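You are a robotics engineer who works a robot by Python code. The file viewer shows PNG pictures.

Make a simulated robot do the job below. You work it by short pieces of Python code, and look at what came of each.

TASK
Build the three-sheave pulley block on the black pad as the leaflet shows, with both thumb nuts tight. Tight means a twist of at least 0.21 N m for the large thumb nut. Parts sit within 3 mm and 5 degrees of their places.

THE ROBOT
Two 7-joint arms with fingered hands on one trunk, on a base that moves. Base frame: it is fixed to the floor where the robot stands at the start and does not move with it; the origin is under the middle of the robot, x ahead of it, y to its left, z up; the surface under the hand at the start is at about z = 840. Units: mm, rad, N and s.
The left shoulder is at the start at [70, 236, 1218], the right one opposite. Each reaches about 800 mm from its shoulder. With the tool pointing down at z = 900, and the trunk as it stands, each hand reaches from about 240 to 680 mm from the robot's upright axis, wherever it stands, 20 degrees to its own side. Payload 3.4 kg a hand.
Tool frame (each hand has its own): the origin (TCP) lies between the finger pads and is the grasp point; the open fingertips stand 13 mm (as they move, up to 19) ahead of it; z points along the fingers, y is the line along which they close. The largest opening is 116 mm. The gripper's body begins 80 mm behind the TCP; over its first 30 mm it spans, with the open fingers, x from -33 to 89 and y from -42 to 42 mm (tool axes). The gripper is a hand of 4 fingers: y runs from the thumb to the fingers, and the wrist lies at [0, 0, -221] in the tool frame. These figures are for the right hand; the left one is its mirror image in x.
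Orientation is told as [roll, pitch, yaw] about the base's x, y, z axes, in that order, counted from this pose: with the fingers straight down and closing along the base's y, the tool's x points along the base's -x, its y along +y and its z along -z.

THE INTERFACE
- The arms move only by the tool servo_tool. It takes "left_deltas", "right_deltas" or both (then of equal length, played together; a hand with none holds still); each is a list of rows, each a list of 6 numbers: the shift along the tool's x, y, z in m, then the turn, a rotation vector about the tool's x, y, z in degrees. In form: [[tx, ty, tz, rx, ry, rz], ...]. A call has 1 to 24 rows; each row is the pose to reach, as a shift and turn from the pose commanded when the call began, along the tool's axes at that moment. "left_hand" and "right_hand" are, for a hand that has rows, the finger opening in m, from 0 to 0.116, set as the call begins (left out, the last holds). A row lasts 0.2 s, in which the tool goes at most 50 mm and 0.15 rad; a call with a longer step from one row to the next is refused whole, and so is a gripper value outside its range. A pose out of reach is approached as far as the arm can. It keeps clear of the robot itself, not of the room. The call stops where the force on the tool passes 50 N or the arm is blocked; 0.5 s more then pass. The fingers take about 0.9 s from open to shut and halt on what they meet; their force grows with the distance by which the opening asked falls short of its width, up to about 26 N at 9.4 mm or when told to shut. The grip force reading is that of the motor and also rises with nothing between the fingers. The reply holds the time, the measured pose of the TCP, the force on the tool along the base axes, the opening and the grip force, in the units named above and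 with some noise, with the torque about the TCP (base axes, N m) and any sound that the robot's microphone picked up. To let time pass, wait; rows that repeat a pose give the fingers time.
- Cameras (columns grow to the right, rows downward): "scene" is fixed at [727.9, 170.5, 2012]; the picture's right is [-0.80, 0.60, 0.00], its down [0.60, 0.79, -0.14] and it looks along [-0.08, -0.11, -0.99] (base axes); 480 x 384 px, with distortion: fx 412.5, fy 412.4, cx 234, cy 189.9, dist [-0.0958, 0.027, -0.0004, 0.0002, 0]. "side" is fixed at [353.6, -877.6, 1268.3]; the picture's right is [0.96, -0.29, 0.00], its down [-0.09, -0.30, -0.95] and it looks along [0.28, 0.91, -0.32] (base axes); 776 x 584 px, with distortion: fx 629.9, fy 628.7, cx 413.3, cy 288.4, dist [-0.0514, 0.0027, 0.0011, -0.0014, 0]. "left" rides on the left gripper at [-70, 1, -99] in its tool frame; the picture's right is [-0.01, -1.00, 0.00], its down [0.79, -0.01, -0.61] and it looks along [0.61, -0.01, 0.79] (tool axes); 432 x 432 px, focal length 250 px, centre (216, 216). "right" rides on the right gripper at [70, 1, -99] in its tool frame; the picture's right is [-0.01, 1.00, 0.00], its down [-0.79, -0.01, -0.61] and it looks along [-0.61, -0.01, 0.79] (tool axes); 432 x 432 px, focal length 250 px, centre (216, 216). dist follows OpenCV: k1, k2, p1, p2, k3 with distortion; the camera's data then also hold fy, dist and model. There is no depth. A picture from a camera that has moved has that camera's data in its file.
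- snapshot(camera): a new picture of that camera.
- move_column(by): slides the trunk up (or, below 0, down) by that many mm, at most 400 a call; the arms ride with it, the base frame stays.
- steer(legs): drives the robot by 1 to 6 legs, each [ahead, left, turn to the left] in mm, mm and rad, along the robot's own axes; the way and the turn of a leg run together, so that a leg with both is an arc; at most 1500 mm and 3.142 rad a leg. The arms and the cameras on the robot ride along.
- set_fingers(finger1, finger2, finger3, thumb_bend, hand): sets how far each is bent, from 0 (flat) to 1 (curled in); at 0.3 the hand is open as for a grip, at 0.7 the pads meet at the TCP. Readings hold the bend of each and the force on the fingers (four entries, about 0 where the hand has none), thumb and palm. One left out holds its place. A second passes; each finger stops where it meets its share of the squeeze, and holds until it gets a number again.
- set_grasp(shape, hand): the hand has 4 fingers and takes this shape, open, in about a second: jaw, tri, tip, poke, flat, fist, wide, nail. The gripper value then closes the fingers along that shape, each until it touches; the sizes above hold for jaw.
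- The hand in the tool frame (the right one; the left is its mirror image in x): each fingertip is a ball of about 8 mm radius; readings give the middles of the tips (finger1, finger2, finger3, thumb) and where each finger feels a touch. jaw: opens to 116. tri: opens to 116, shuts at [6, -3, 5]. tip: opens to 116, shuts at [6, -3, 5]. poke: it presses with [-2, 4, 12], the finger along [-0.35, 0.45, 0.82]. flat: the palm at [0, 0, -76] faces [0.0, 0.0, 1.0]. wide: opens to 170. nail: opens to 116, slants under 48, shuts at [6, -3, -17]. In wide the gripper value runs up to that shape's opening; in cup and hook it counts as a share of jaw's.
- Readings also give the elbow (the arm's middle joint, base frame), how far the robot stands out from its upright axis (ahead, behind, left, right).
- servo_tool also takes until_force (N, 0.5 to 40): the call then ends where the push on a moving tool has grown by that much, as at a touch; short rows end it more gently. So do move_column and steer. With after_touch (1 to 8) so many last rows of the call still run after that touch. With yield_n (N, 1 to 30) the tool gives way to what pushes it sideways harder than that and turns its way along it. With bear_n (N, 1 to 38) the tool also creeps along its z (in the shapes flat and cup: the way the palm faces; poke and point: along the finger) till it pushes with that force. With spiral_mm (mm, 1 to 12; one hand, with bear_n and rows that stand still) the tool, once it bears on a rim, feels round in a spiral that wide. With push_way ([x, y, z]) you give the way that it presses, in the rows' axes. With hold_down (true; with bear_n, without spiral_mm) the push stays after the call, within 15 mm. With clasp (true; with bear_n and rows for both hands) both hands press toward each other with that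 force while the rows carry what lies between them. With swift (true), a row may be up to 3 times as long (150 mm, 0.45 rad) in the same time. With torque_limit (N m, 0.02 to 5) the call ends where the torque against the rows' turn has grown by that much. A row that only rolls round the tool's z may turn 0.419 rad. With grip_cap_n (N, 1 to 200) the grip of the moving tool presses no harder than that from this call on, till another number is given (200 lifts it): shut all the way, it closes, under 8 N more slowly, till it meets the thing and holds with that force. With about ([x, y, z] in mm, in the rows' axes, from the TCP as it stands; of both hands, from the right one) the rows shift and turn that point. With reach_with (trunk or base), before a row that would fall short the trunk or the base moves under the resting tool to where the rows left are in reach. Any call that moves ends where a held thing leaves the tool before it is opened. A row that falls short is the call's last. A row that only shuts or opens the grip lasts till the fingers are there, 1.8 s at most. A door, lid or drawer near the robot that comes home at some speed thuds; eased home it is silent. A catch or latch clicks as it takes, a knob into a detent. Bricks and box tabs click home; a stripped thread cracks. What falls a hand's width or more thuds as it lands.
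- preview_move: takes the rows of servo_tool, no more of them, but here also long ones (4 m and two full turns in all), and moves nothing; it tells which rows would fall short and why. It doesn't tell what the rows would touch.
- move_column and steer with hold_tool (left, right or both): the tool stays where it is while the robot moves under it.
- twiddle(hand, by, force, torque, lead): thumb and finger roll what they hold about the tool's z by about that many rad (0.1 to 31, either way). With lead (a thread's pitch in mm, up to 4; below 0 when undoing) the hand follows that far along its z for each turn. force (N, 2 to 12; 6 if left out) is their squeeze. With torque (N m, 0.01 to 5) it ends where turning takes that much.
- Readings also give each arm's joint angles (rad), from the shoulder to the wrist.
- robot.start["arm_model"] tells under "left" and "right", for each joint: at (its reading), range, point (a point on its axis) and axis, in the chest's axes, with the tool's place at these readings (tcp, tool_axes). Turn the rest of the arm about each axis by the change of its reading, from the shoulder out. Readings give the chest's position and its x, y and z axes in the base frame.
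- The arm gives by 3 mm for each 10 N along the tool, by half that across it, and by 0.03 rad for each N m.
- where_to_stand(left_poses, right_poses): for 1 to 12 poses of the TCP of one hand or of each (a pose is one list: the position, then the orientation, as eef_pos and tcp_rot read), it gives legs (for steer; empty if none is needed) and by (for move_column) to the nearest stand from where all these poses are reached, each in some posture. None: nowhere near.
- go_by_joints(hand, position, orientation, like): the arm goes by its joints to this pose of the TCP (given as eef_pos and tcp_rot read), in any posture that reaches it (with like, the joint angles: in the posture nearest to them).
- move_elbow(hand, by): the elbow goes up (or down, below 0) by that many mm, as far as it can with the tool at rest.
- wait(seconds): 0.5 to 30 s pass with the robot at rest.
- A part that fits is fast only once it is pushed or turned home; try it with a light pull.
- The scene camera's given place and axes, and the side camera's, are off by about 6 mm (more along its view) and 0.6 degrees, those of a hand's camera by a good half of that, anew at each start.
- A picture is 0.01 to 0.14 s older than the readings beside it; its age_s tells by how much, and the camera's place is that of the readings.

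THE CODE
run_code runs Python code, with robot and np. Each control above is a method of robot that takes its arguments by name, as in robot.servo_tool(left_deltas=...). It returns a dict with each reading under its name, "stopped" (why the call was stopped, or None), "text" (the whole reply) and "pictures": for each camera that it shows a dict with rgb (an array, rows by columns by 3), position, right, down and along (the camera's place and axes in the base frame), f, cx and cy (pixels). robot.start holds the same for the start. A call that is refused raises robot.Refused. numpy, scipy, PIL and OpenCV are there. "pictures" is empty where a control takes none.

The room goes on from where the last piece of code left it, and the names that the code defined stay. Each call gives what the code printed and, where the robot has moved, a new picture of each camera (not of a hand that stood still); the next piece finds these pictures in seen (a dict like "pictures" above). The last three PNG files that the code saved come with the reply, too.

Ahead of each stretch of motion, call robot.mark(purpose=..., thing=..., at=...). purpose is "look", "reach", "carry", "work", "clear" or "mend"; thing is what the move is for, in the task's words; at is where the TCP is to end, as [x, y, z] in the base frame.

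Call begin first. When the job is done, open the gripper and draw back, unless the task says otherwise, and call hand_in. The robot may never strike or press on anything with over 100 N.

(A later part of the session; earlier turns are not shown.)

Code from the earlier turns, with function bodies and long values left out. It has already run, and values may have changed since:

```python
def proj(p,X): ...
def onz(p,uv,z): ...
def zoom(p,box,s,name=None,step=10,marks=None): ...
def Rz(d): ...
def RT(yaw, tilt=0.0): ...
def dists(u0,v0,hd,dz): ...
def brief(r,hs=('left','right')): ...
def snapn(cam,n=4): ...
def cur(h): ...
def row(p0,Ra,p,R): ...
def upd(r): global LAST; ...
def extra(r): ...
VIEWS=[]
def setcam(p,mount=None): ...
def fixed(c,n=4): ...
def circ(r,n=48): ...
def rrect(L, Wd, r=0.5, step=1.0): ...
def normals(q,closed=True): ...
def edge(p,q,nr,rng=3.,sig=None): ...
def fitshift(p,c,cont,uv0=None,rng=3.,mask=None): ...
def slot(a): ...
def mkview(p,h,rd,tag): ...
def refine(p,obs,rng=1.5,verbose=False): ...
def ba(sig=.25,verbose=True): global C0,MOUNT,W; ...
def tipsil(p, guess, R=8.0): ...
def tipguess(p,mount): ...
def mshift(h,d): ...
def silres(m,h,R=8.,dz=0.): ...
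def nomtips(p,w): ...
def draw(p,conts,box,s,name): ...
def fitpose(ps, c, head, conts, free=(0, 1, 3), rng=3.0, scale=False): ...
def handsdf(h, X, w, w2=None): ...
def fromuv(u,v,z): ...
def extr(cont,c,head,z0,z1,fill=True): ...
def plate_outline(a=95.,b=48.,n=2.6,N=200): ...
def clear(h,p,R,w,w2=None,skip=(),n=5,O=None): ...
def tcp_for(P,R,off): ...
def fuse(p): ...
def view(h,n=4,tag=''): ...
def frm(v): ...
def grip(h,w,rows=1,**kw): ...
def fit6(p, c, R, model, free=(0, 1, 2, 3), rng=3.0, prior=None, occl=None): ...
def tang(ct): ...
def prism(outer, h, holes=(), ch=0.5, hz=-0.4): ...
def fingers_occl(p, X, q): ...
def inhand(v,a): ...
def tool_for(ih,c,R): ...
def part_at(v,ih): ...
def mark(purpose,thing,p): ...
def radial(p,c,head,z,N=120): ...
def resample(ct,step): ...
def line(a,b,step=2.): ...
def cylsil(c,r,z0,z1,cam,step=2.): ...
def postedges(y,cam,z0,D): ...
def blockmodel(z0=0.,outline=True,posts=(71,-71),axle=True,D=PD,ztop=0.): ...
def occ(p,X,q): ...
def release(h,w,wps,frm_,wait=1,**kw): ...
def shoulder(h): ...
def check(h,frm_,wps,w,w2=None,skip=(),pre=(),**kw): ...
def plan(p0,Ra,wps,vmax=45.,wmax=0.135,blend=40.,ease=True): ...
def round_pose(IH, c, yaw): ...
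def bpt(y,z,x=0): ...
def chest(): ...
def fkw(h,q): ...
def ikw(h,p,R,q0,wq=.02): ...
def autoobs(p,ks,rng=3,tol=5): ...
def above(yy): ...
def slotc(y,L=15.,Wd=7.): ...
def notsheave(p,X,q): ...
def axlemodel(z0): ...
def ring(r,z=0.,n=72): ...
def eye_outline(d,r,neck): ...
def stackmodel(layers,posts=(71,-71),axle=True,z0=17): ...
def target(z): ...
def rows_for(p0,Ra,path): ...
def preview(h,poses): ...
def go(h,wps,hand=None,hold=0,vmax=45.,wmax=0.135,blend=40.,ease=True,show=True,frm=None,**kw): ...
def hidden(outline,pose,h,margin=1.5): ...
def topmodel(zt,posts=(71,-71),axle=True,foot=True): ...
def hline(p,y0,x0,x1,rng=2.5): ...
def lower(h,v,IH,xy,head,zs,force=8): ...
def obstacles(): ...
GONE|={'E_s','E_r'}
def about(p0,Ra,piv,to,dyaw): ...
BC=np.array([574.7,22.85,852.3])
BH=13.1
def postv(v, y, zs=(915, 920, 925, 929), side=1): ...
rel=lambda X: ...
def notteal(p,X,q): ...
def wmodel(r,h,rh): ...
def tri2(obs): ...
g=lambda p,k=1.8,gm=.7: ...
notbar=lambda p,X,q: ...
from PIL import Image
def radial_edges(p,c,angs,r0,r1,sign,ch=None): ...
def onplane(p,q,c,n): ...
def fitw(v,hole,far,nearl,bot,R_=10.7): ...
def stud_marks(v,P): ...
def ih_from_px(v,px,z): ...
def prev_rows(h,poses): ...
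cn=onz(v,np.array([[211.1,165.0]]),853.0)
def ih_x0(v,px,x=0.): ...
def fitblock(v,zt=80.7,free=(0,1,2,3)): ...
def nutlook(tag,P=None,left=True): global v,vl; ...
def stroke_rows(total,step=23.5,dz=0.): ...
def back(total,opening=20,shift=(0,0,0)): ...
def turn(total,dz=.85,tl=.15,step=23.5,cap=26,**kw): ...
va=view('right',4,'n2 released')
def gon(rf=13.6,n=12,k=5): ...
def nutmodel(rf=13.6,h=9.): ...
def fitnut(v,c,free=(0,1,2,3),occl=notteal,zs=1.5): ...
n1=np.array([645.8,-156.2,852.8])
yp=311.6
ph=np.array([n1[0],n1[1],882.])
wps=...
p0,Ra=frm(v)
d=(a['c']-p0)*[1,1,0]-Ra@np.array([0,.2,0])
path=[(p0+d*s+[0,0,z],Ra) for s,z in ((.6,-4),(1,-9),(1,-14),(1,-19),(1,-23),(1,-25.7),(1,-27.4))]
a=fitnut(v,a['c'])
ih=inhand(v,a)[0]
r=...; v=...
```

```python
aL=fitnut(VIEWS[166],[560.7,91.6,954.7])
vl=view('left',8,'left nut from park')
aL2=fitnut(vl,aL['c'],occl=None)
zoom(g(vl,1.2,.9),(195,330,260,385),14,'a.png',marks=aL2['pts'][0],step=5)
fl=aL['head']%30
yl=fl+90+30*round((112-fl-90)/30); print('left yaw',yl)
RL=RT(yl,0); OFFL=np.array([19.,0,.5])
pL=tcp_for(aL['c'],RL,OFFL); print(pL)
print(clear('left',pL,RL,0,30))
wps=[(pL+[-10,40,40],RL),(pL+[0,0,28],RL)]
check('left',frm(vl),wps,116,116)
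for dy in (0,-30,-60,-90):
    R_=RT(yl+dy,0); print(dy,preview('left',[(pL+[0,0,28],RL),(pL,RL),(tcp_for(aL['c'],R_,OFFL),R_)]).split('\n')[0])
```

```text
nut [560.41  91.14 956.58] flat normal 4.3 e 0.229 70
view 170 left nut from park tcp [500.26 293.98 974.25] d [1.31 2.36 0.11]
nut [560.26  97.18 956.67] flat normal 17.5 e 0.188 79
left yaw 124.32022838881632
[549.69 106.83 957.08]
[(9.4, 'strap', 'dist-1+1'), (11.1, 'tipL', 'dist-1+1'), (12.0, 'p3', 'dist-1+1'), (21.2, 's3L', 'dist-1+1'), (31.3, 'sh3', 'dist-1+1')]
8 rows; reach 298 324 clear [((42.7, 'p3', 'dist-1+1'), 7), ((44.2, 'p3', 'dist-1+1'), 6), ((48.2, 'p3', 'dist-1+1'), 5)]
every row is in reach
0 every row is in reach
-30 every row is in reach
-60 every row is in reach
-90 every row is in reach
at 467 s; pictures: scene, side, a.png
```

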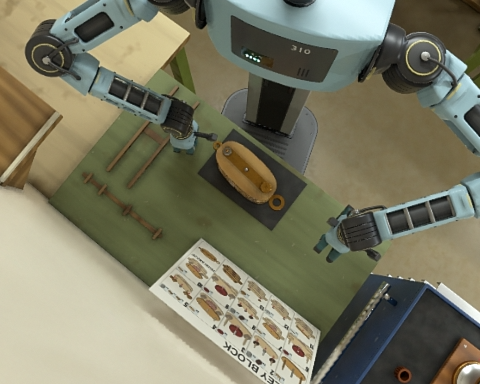

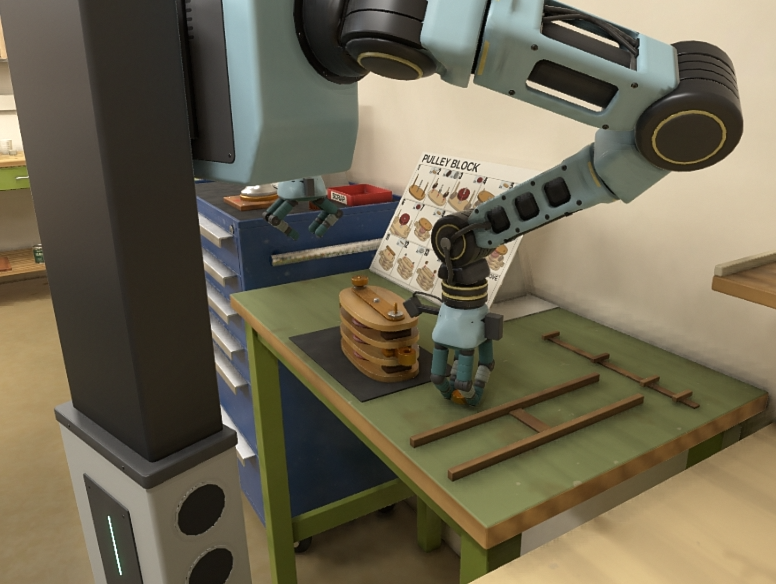

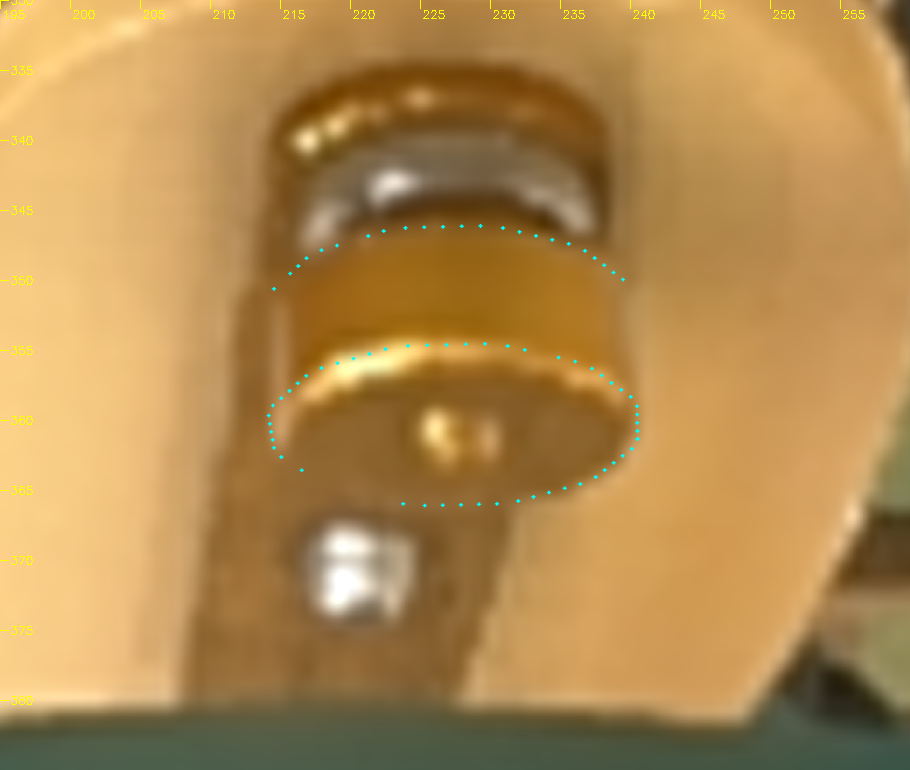

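```python
NL=np.array([aL['c'][0],aL['c'][1],955.2])
pL=tcp_for(NL,RL,OFFL)
mark('reach','thumb nut',pL)
wps=[(pL+[-12,45,34],RT(yl-4,0)),(pL+[0,0,28],RL)]
r=go('left',wps,frm=frm(vl)); extra(r)
if r['stopped'] is None:
    r=upd(robot.set_grasp(shape='tip',hand='left')); brief(r,['left'])
    vl=view('left',6,'over left nut')
    a=fitnut(vl,NL,occl=None); print('in tool',inhand(vl,a)[0])
    q=proj(vl,a['c'][None])[0]; x0,y0=int(q[0])-45,int(q[1])-45
    zoom(g(vl,1.1,.95),(x0,y0,x0+90,y0+90),10,'a.png',marks=a['pts'][0])
```

```text
t 469.0 stopped: None
  left [548.4, 105.6, 985.5] [ -0.17  -0.17 124.05] F [0.9, -0.1, -0.6] w 32.7 g 0.1 q [1.274, 0.675, -1.716, 2.243, -1.967, 1.464, 1.618]
  err [-1.29 -1.23  1.8 ] [ 0.24 -0.05 -0.28]
  > left joints allow a turn about the tool's z of: [4.712, -1.745]
t 469.9 stopped: None
  left [548.4, 105.4, 985.3] [ -0.17  -0.06 123.93] F [-0.5, -0.6, -0.5] w 114.3 g 0.0 q [1.272, 0.675, -1.716, 2.241, -1.967, 1.464, 1.616]
view 171 over left nut tcp [548.25 105.98 984.68] d [-0.31  1.15 -1.24]
nut [561.02  92.76 954.68] flat normal 6.6 e 0.283 87
in tool [18.16 -3.12 29.97]
at 470 s; pictures: scene, left, side, a.png
```

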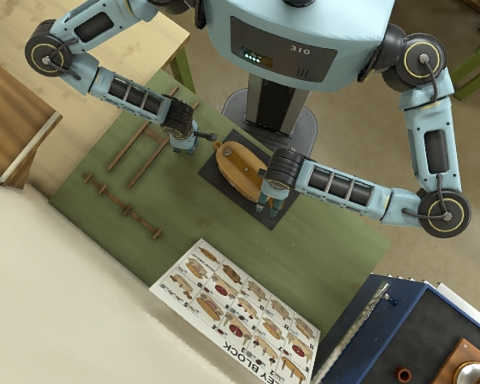

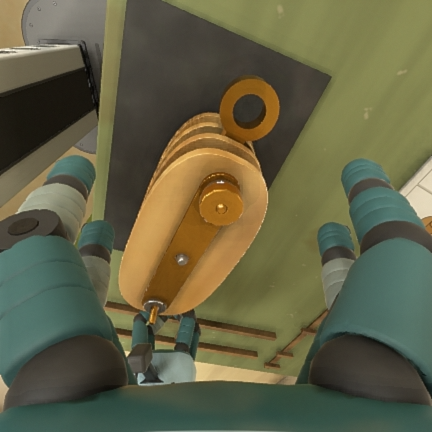

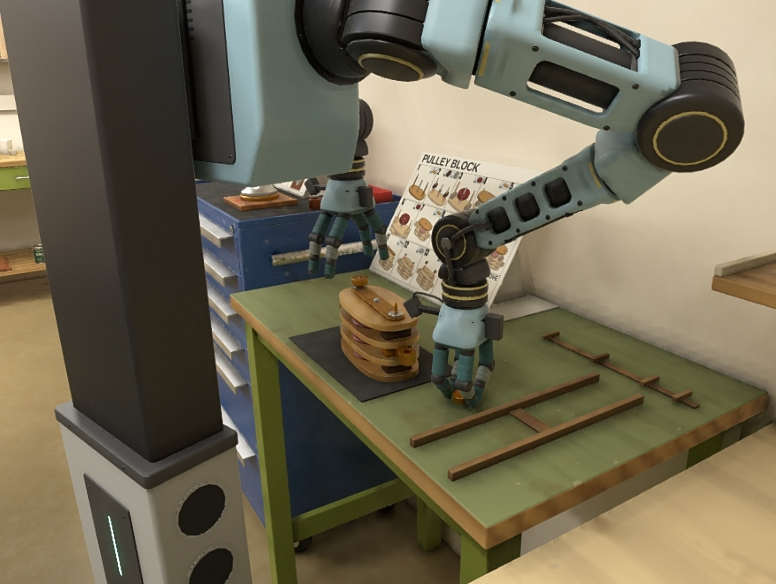

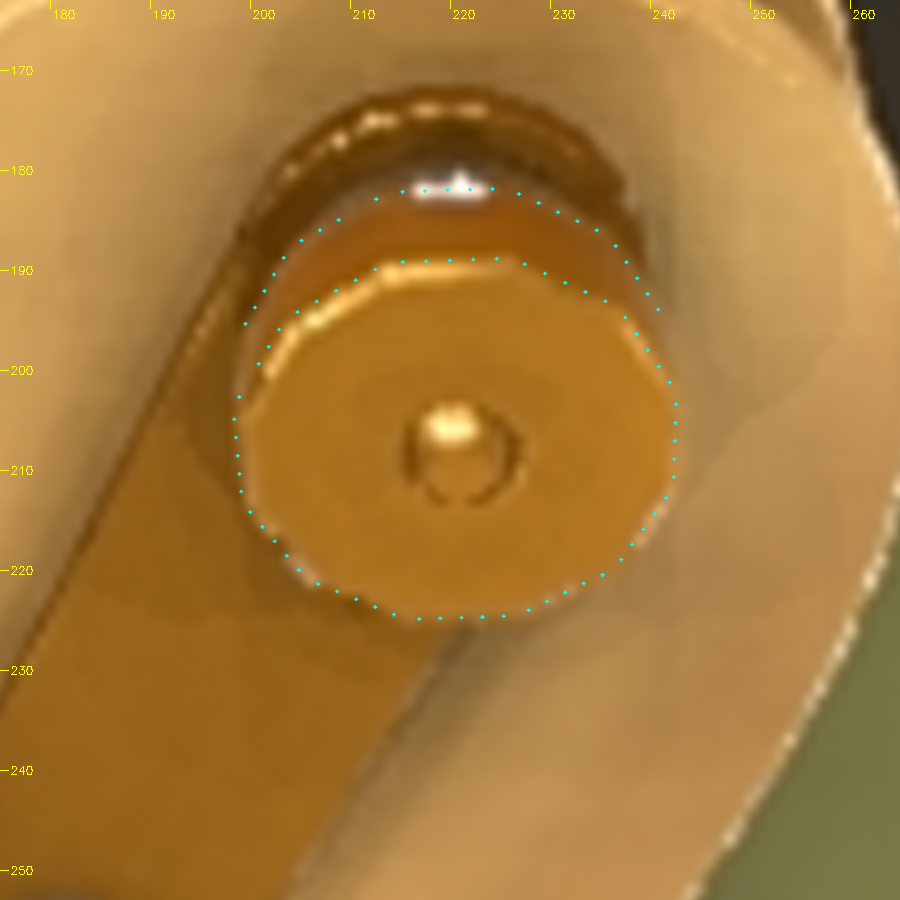

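```python
RL=RT(125.5,0)
p0,Ra=frm(vl); pt=tcp_for(a['c'],RL,OFFL); print(pt-p0)
path=[(p0+(pt-p0)*[s,s,t],RL) for s,t in ((.4,.08),(.8,.25),(1,.45),(1,.65),(1,.82),(1,.94),(1,1))]
r=upd(robot.servo_tool(left_deltas=rows_for(p0,Ra,path),left_hand=.037,until_force=4)); brief(r,['left']); extra(r); print(r['left_finger forces'],r['left_fingertips'])
vl=view('left',6,'at left nut')
a=fitnut(vl,a['c']); print('in tool',inhand(vl,a)[0])
zoom(g(vl,1.1,.95),(150,175,285,295),7,'a.png',marks=np.r_[a['pts'][0],proj(vl,vl['tp']+vl['tips']@vl['tR'].T)])
```

```text
[  1.74   2.25 -29.5 ]
t 471.9 stopped: None
  left [550.3, 107.3, 954.4] [  0.29  -0.11 125.54] F [0.4, -0.3, -0.6] w 35.3 g 0.0 q [1.218, 0.665, -1.752, 2.175, -2.028, 1.41, 1.609]
  > left joints allow a turn about the tool's z of: [4.712, -1.92]
[0.0, 0.0, 0.0, 0.1, 0.1, 0.0] [[-18.9, 26.4, 4.9], [18.9, 26.0, 5.2], [19.3, -26.5, 5.1], [-18.4, -26.5, 5.4]]
view 172 at left nut tcp [551.19 108.14 954.53] d [1.79 1.69 0.26]
nut [561.46  92.39 954.98] flat normal 6.3 e 0.194 85
in tool [18.79  0.82 -0.45]
at 472 s; pictures: scene, left, side, a.png
```

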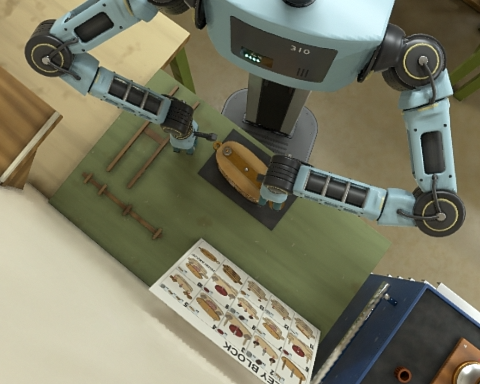

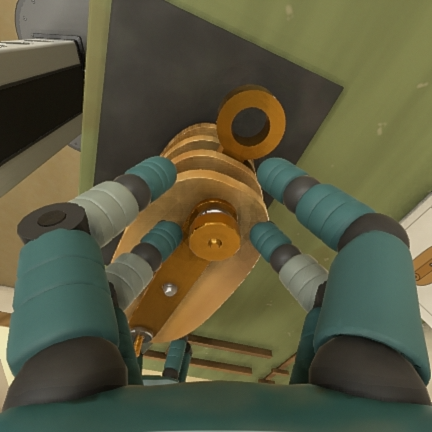

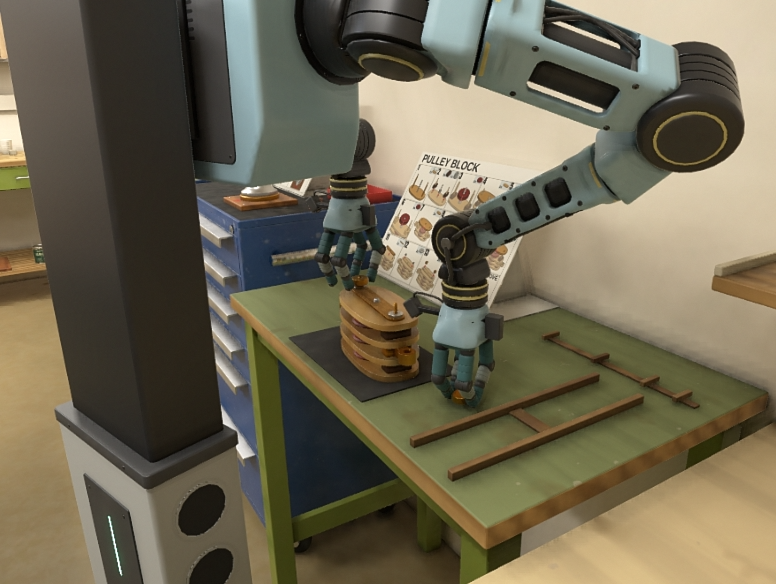

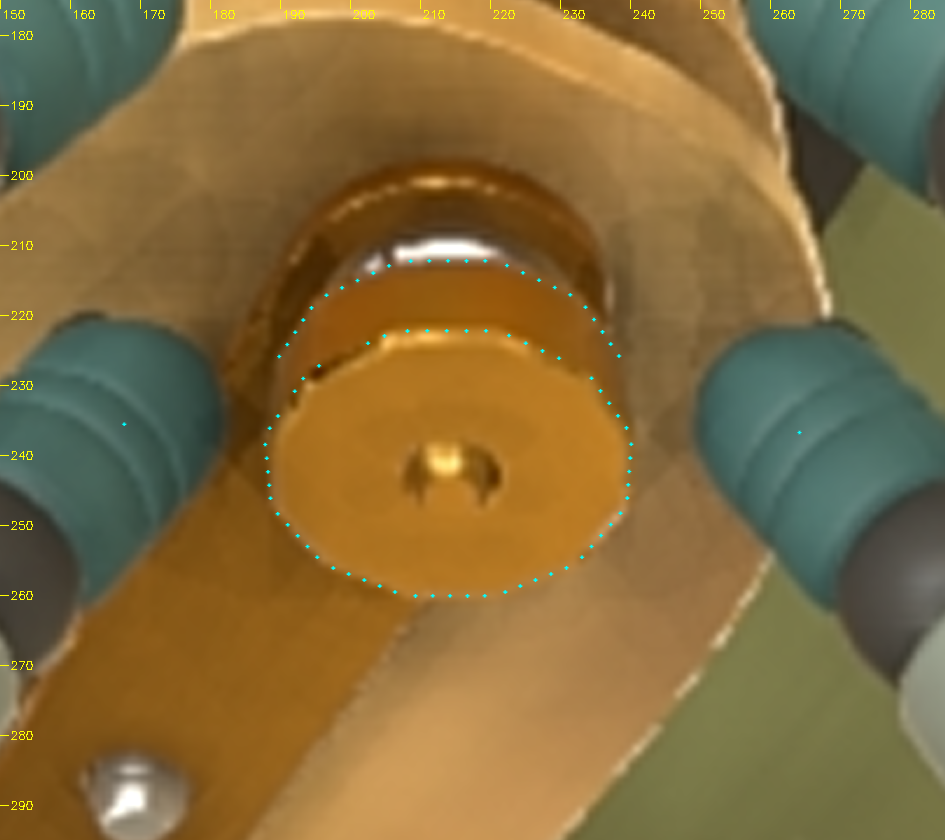

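```python
r=upd(robot.servo_tool(left_deltas=[[0,.0005,-.0005,0,0,0]]*2,left_hand=0.,grip_cap_n=200)); brief(r,['left']); extra(r); print(r['left_finger forces'],r['left_fingertips'],r.get('left_touch'),r['left_ft_torque'])
vl=view('left',6,'left nut pinched')
a=fitnut(vl,a['c']); print('in tool',inhand(vl,a)[0])
zoom(g(vl,1.1,.95),(150,175,285,295),7,'a.png',marks=np.r_[a['pts'][0],proj(vl,vl['tp']+vl['tips']@vl['tR'].T)])
```

```text
t 477.4 stopped: None
  left [550.0, 107.3, 954.7] [  0.29  -0.11 125.54] F [-0.1, -1.0, -0.9] w 7.0 g 26.1 q [1.218, 0.665, -1.752, 2.176, -2.028, 1.412, 1.609]
  > left joints allow a turn about the tool's z of: [4.712, -1.92]
[0.0, 22.3, 21.4, 0.0, 0.1, 0.1] [[-19.1, 6.1, 4.1], [19.2, 18.7, 3.8], [19.0, -16.9, 4.0], [-19.0, -4.3, 3.2]] [None, [17.5, 14.6, 3.3], [16.8, -13.0, 4.8], None] [-0.02, 0.0, 0.01]
view 173 left nut pinched tcp [550.95 108.02 954.82] d [1.91 1.44 0.24]
nut [559.8   94.4  955.05] flat normal 9.3 e 0.227 67
in tool [16.22  0.73 -0.23]
at 480 s; pictures: scene, left, side, a.png
```

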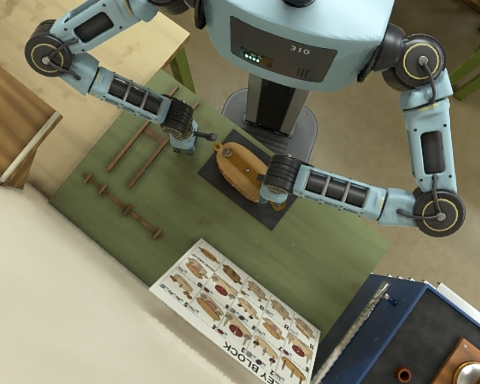

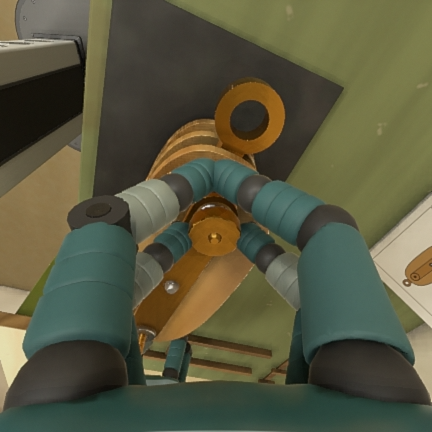

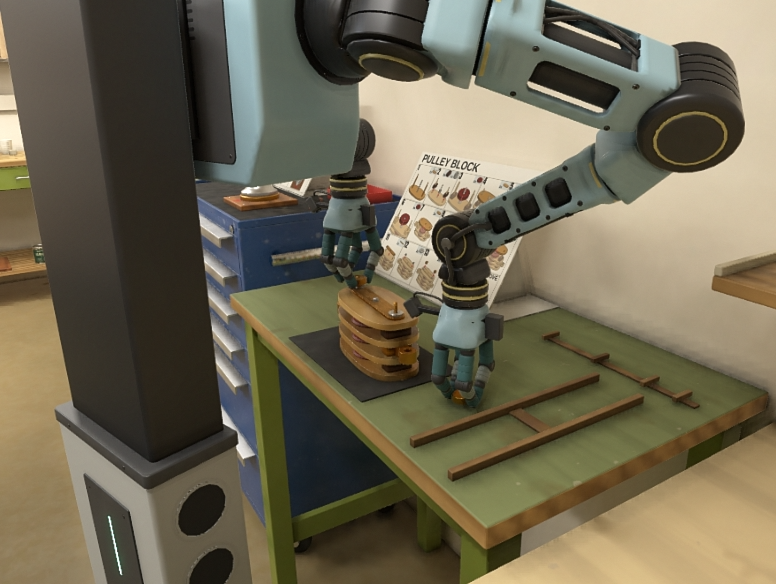

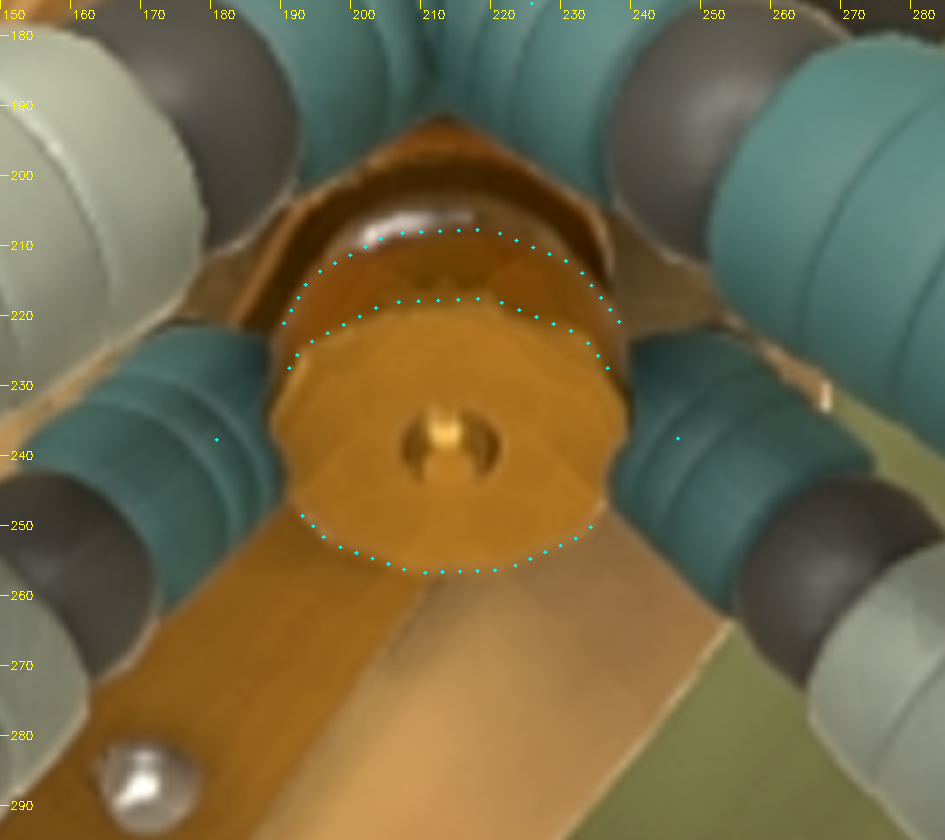

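```python
mark('mend','thumb nut',vl['tp'])
r=upd(robot.servo_tool(left_deltas=[[0,0,0,0,0,0]],left_hand=.034)); brief(r,['left']); extra(r); print(r['left_finger forces'],r['left_fingertips'],r.get('left_touch'))
vl=view('left',6,'left nut eased')
a=fitnut(vl,a['c']); print('in tool',inhand(vl,a)[0]); aL=a
b=fitblock(vl); print(b['x'].round(2),b['e'],b['n'])
zoom(g(vl,1.1,.95),(100,120,300,370),4,'a.png',marks=np.r_[a['pts'][0],b['pts'][0]],step=20)
sd=fixed('side',12); sc=fixed('scene',12)
s0=robot.start['pictures']
print(s0.keys())
im0=zoom(g(dict(sd,rgb=s0['side']['rgb'],f32=s0['side']['rgb'].astype('float32')),1.3,.85),(280,270,470,410),4.5,step=20); im1=zoom(g(sd,1.3,.85),(280,270,470,410),4.5,step=20)
Image.fromarray(np.hstack([im0,im1])).save('b.png')
```

```text
t 482.0 stopped: None
  left [551.1, 108.8, 955.2] [  0.29  -0.11 125.54] F [0.3, 0.3, -0.6] w 33.2 g 0.1 q [1.218, 0.667, -1.751, 2.176, -2.026, 1.412, 1.609]
  > left joints allow a turn about the tool's z of: [4.712, -1.92]
[0.1, 0.1, 0.0, 0.0, 0.1, 0.0] [[-20.0, 23.6, 4.9], [18.6, 25.2, 4.2], [19.6, -26.0, 4.6], [-18.7, -25.3, 5.2]] None
view 174 left nut eased tcp [551.73 109.25 955.02] d [ 1.27  0.9  -0.35]
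nut [559.89  96.52 954.9 ] flat normal 7.5 e 0.172 86
in tool [15.1   0.77  0.12]
[-2.98  2.07  0.45 -4.08  0.    0.  ] 0.14754723052359078 100
dict_keys(['scene', 'right', 'left', 'side'])
at 482 s; pictures: scene, left, side, a.png, b.png
```

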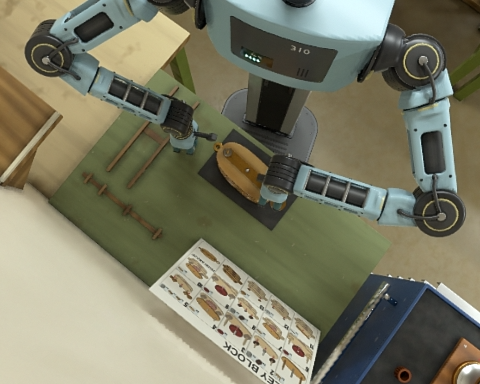

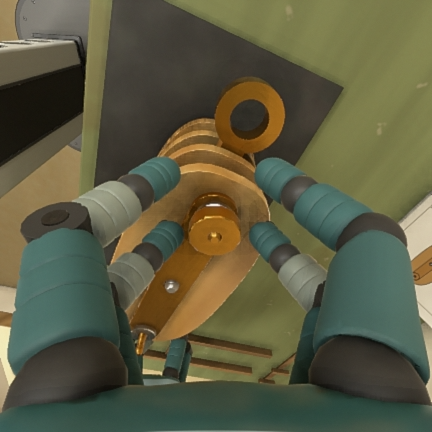

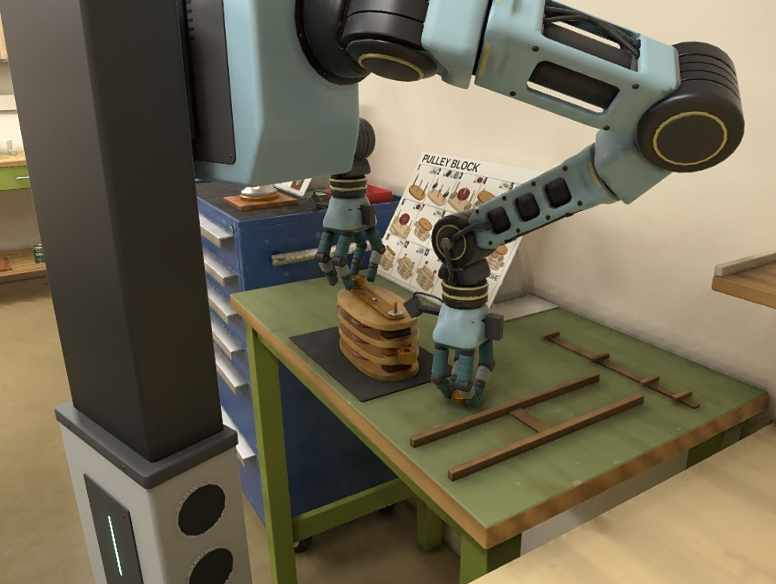

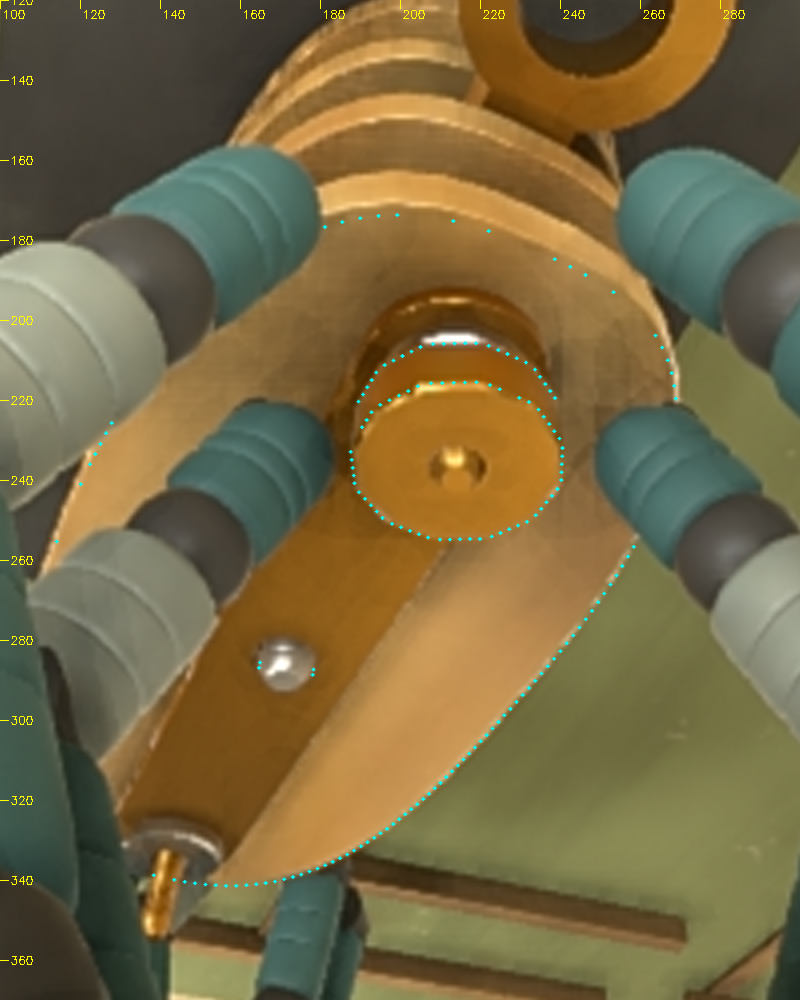

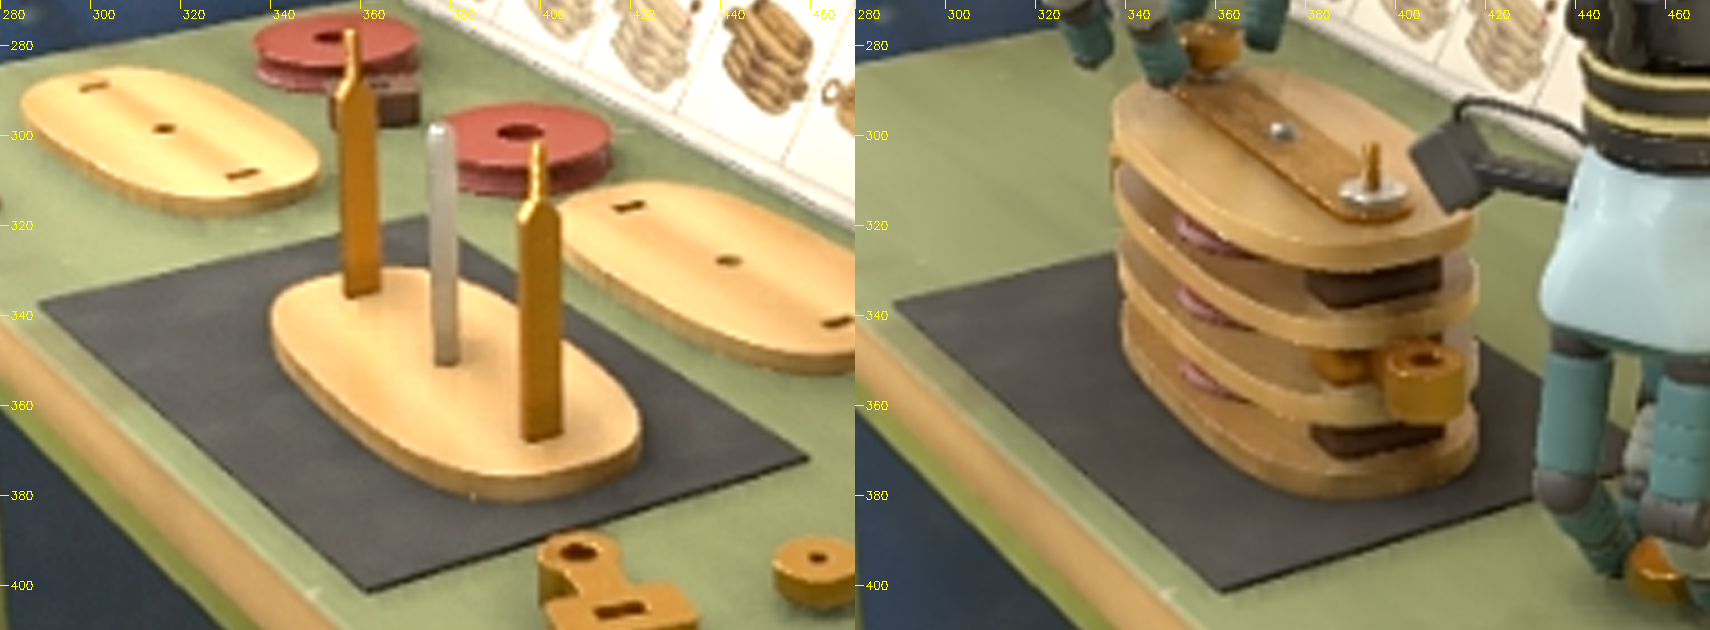

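```python
tp_=onz(vl,np.array([[139.0,351.3]]),957.3); wc=onz(vl,np.array([[143.0,334.8]]),940.3); ax=onz(vl,np.array([[170.6,287.3]]),941.5); print(tp_,wc,ax)
dirv=(aL['c']-wc)[:2]; hd=np.degrees(np.arctan2(dirv[1],dirv[0]))-90; print('heading',hd,np.linalg.norm(dirv))
Ln=aL['c']+[-.8,-1.2,0]
BC0,BH0=BC.copy(),BH
BH=hd; BC=np.r_[Ln[:2]-71*dirv/np.linalg.norm(dirv),BC0[2]]
Ub=Rz(BH)@np.array([1.,0,0]); Vb=Rz(BH)@np.array([0,1.,0])
b=fit6(vl,BC+[.8,1.2,0],Rz(BH),topmodel(80.7,posts=(),axle=True),free=(0,1,2,3),rng=2.5,prior=[6,6,2,2,1,1],occl=fingers_occl); print(b['x'].round(2),b['e'])
PR=bpt(-71,84.1); PL=bpt(71,84.1); print('PR',PR,'PL',PL, 'side px',proj(sd,bpt(-71,105)[None]))
GONE.add('n1')
v=view('right',6,'grip n1 again')
IN=ih_x0(v,(209,209.3)); print(IN)
for ys in (340,355,369.5):
    Rs=RT(ys,0); p=tcp_for([PR[0],PR[1],957.3+9+12.8+1.5],Rs,IN); p0,Ra=frm(v)
    wps=[(p0+[0,0,12],Ra),(p0+[4,6,70],RT(318,0)),(p0+[-8,40,122],RT((318+ys)/2,0)),(p+[16,-14,6],RT(ys-6,0)),(p,Rs)]
    print(ys); check('right',frm(v),wps,0,0,vmax=36)
    print(preview('right',[(p0+[-8,40,122],RT((318+ys)/2,0)),(p,Rs)]+[(p-[0,0,22],RT(y,0)) for y in np.linspace(ys,ys-310,14)]).split('\n')[0])
```

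```text
[582.42 -38.4  957.3 ] [584.8  -44.97 940.3 ] [570.12  29.54 941.5 ]
heading 9.986483527059917 143.66936388176825
[-0.52  0.18  1.48 -0.79  0.    0.  ] 0.13189508620359297
PR [583.71 -44.53 936.4 ] PL [559.09  95.32 936.4 ] side px [[395.08 301.51]]
view 175 grip n1 again tcp [ 646.41 -155.75  854.06] d [-2.17  0.31  0.72]
[ 0.   -1.45 -0.82]
340
10 rows; reach 251 297 clear [((13.3, 'tipR', 'dist+1+1'), 7), ((13.7, 'tipR', 'dist+1+1'), 6), ((15.1, 'tipR', 'dist+1-1'), 8)]
every row is in reach
every row is in reach
355
11 rows; reach 249 298 clear [((13.4, 'tipR', 'dist+1+1'), 8), ((13.6, 'tipR', 'dist+1+1'), 7), ((15.4, 'tipR', 'dist+1+1'), 9)]
every row is in reach
every row is in reach
369.5
12 rows; reach 249 297 clear [((13.7, 'tipR', 'dist+1+1'), 9), ((14.5, 'tipR', 'dist+1+1'), 8), ((15.5, 'tipR', 'dist+1+1'), 10)]
every row is in reach
every row is in reach
at 482 s; pictures: scene, side
```

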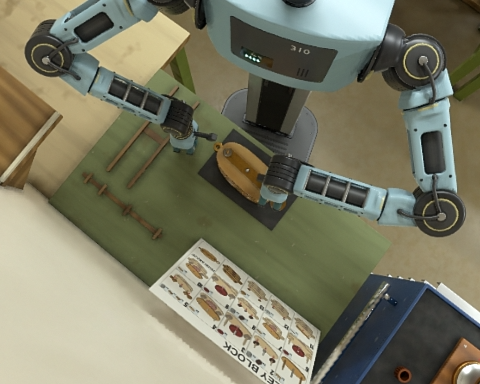

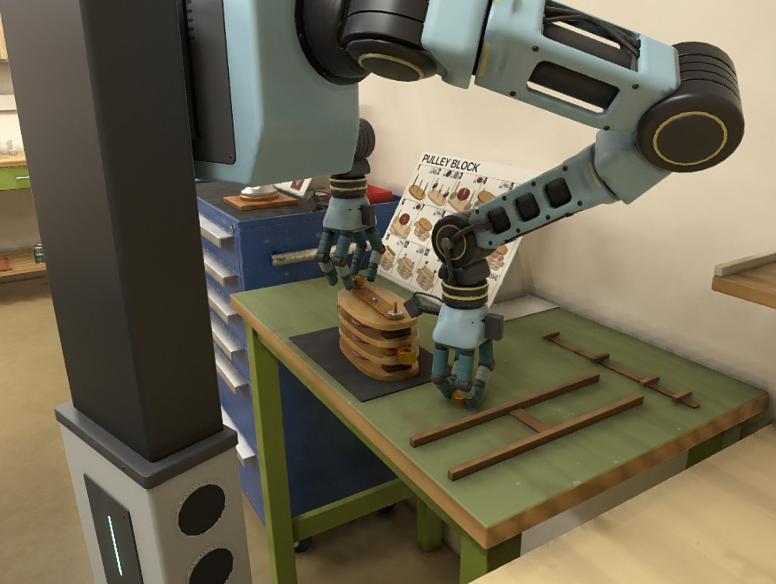

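```python
G_=np.mgrid[-60:104:3,-70:71:3,-280:16:3].reshape(3,-1).T.astype(float)
def surf(h,w,w2=None):
    D=handsdf(h,G_,w,w2); d=np.min(list(D.values()),0); k=np.abs(d)<1.5
    return G_[k]
SR=surf('right',20)
def hand_gap(pR,RR,pL_,RL_,wl=34,wl2=None,S=None):
    X=pR+(SR if S is None else S)@RR.T; D=handsdf('left',(X-pL_)@RL_,wl,wl2); j=min(D,key=lambda j:D[j].min()); return round(float(D[j].min()),1),j
pl,Rl=frm(vl)
for z in (980,955):
    print(z,[(y,)+hand_gap(np.array([PR[0],PR[1],z]),RT(y,0),pl,Rl) for y in (370,330,300,290,280,270,260,240,200,150,100)])
sd=fixed('side',8)
zoom(g(sd,1.3,.85),(290,160,520,350),4.5,'a.png',step=20,marks=proj(sd,v['tp']+np.array([[80,0,-116],[98,0,-116],[89,0,-110],[-52,0,-110]])@v['tR'].T))
```

```text
980 [(370, 54.0, 'joint'), (330, 52.5, 'body'), (300, 19.4, 'body'), (290, 16.4, 'body'), (280, 11.4, 'blk'), (270, 11.9, 'blk'), (260, 19.7, 'blk'), (240, 41.1, 'blk'), (200, 54.2, 'joint'), (150, 54.3, 'joint'), (100, 54.1, 'blk')]
955 [(370, 52.4, 'joint'), (330, 52.0, 'body'), (300, 18.1, 'body'), (290, 14.8, 'blk'), (280, 8.2, 'blk'), (270, 8.8, 'blk'), (260, 17.2, 'blk'), (240, 39.6, 'blk'), (200, 52.3, 'joint'), (150, 53.5, 'joint'), (100, 54.1, 'blk')]
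at 482 s; pictures: a.png
```

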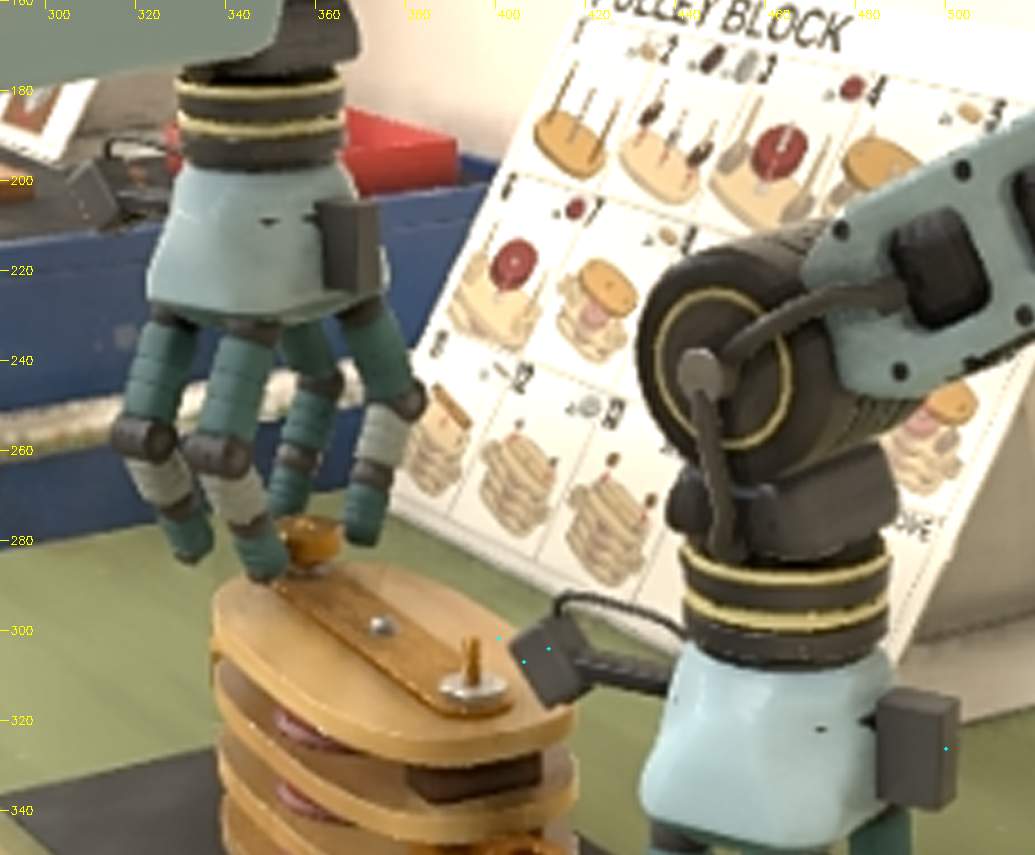

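```python
ys=BH+360; Rs=RT(ys,0); p=tcp_for([PR[0],PR[1],957.3+9+12.8+1.5],Rs,IN); p0,Ra=frm(v)
wps=[(p0+[0,0,12],Ra),(p0+[6,8,70],RT(318,0)),(p0+[-4,48,124],RT((318+ys)/2,0)),(p+[16,-12,6],RT(ys-6,0)),(p,Rs)]
path=plan(p0,Ra,wps,vmax=36)
path=[(p0+[0,0,2.5],Ra)]+path
rr=rows_for(p0,Ra,path); n=len(rr)
lr=[[-.022*s,0,0,0,0,0] for s in np.clip(np.array([.1,.3,.55,.8,.95]+[1]*(n-5)),0,1)]
t=robot.preview_move(left_deltas=lr,right_deltas=rr)['text']; print(t.split('\n')[0], np.round([pp[0] for pp in path[:5]]-p0))
if t.startswith('every row'):
    mark('carry','thumb nut',[PR[0],PR[1],958])
    r=upd(robot.servo_tool(left_deltas=lr,right_deltas=rr)); brief(r); extra(r); print(cur('right')[0]-p)
    v=view('right',6,'n1 hover')
    zoom(g(v,1.4,.85),(176,176,246,246),9,'b.png')
    a=fitblock(v); Pp=a['c']+a['R']@np.array([0,-71,84.1]); print(a['x'].round(2),a['e'],a['n'],Pp)
    zoom(g(v,1.2,.9),(130,40,432,250),3.3,'a.png',step=20,marks=a['pts'][0])
    vl=view('left',10,'n1 hover from left'); q=proj(vl,[[PR[0],PR[1],957]])[0]; x0,y0=int(q[0])-30,int(q[1])-30
    sd=fixed('side',12); q=proj(sd,[[PR[0],PR[1],960]])[0]; x1,y1=int(q[0])-22,int(q[1])-24
    Image.fromarray(np.hstack([zoom(g(vl,1.3,.8),(x0,y0,x0+60,y0+60),11,step=5),zoom(g(sd,1.4,.8),(x1,y1,x1+44,y1+44),15,step=5)])).save('c.png')
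```

```text
every row is in reach [[ 0.  0.  2.]
 [ 0.  1. 16.]
 [ 3.  4. 43.]
 [ 5. 11. 71.]
 [ 2. 22. 89.]]
t 485.1 stopped: None
  left [537.0, 125.2, 955.4] [  0.29   0.   125.54] F [-0.1, 1.0, 0.3] w 34.0 g 0.1 q [1.232, 0.754, -1.772, 2.225, -2.033, 1.389, 1.576]
  right [582.5, -43.1, 980.6] [-0.17  0.    9.8 ] F [-0.3, -0.4, -0.3] w 0.1 g 17.8 q [1.52, 0.482, -1.997, 2.327, -1.923, 1.285, -2.395]
  > left joints allow a turn about the tool's z of: [4.712, -1.92]
  > right joints allow a turn about the tool's z of: [5.934, -0.698]
[-0.96 -0.    0.82]
view 176 n1 hover tcp [582.5  -43.55 980.31] d [-0.01 -0.9  -0.57]
[-1.25 -1.17  0.74  0.04  0.    0.  ] 0.09711090074062405 97 [583.5  -45.51 937.14]
view 177 n1 hover from left tcp [537.55 126.56 954.66] d [ 1.11  2.72 -1.49]
at 485 s; pictures: scene, right, left, side, b.png, a.png, c.png
```

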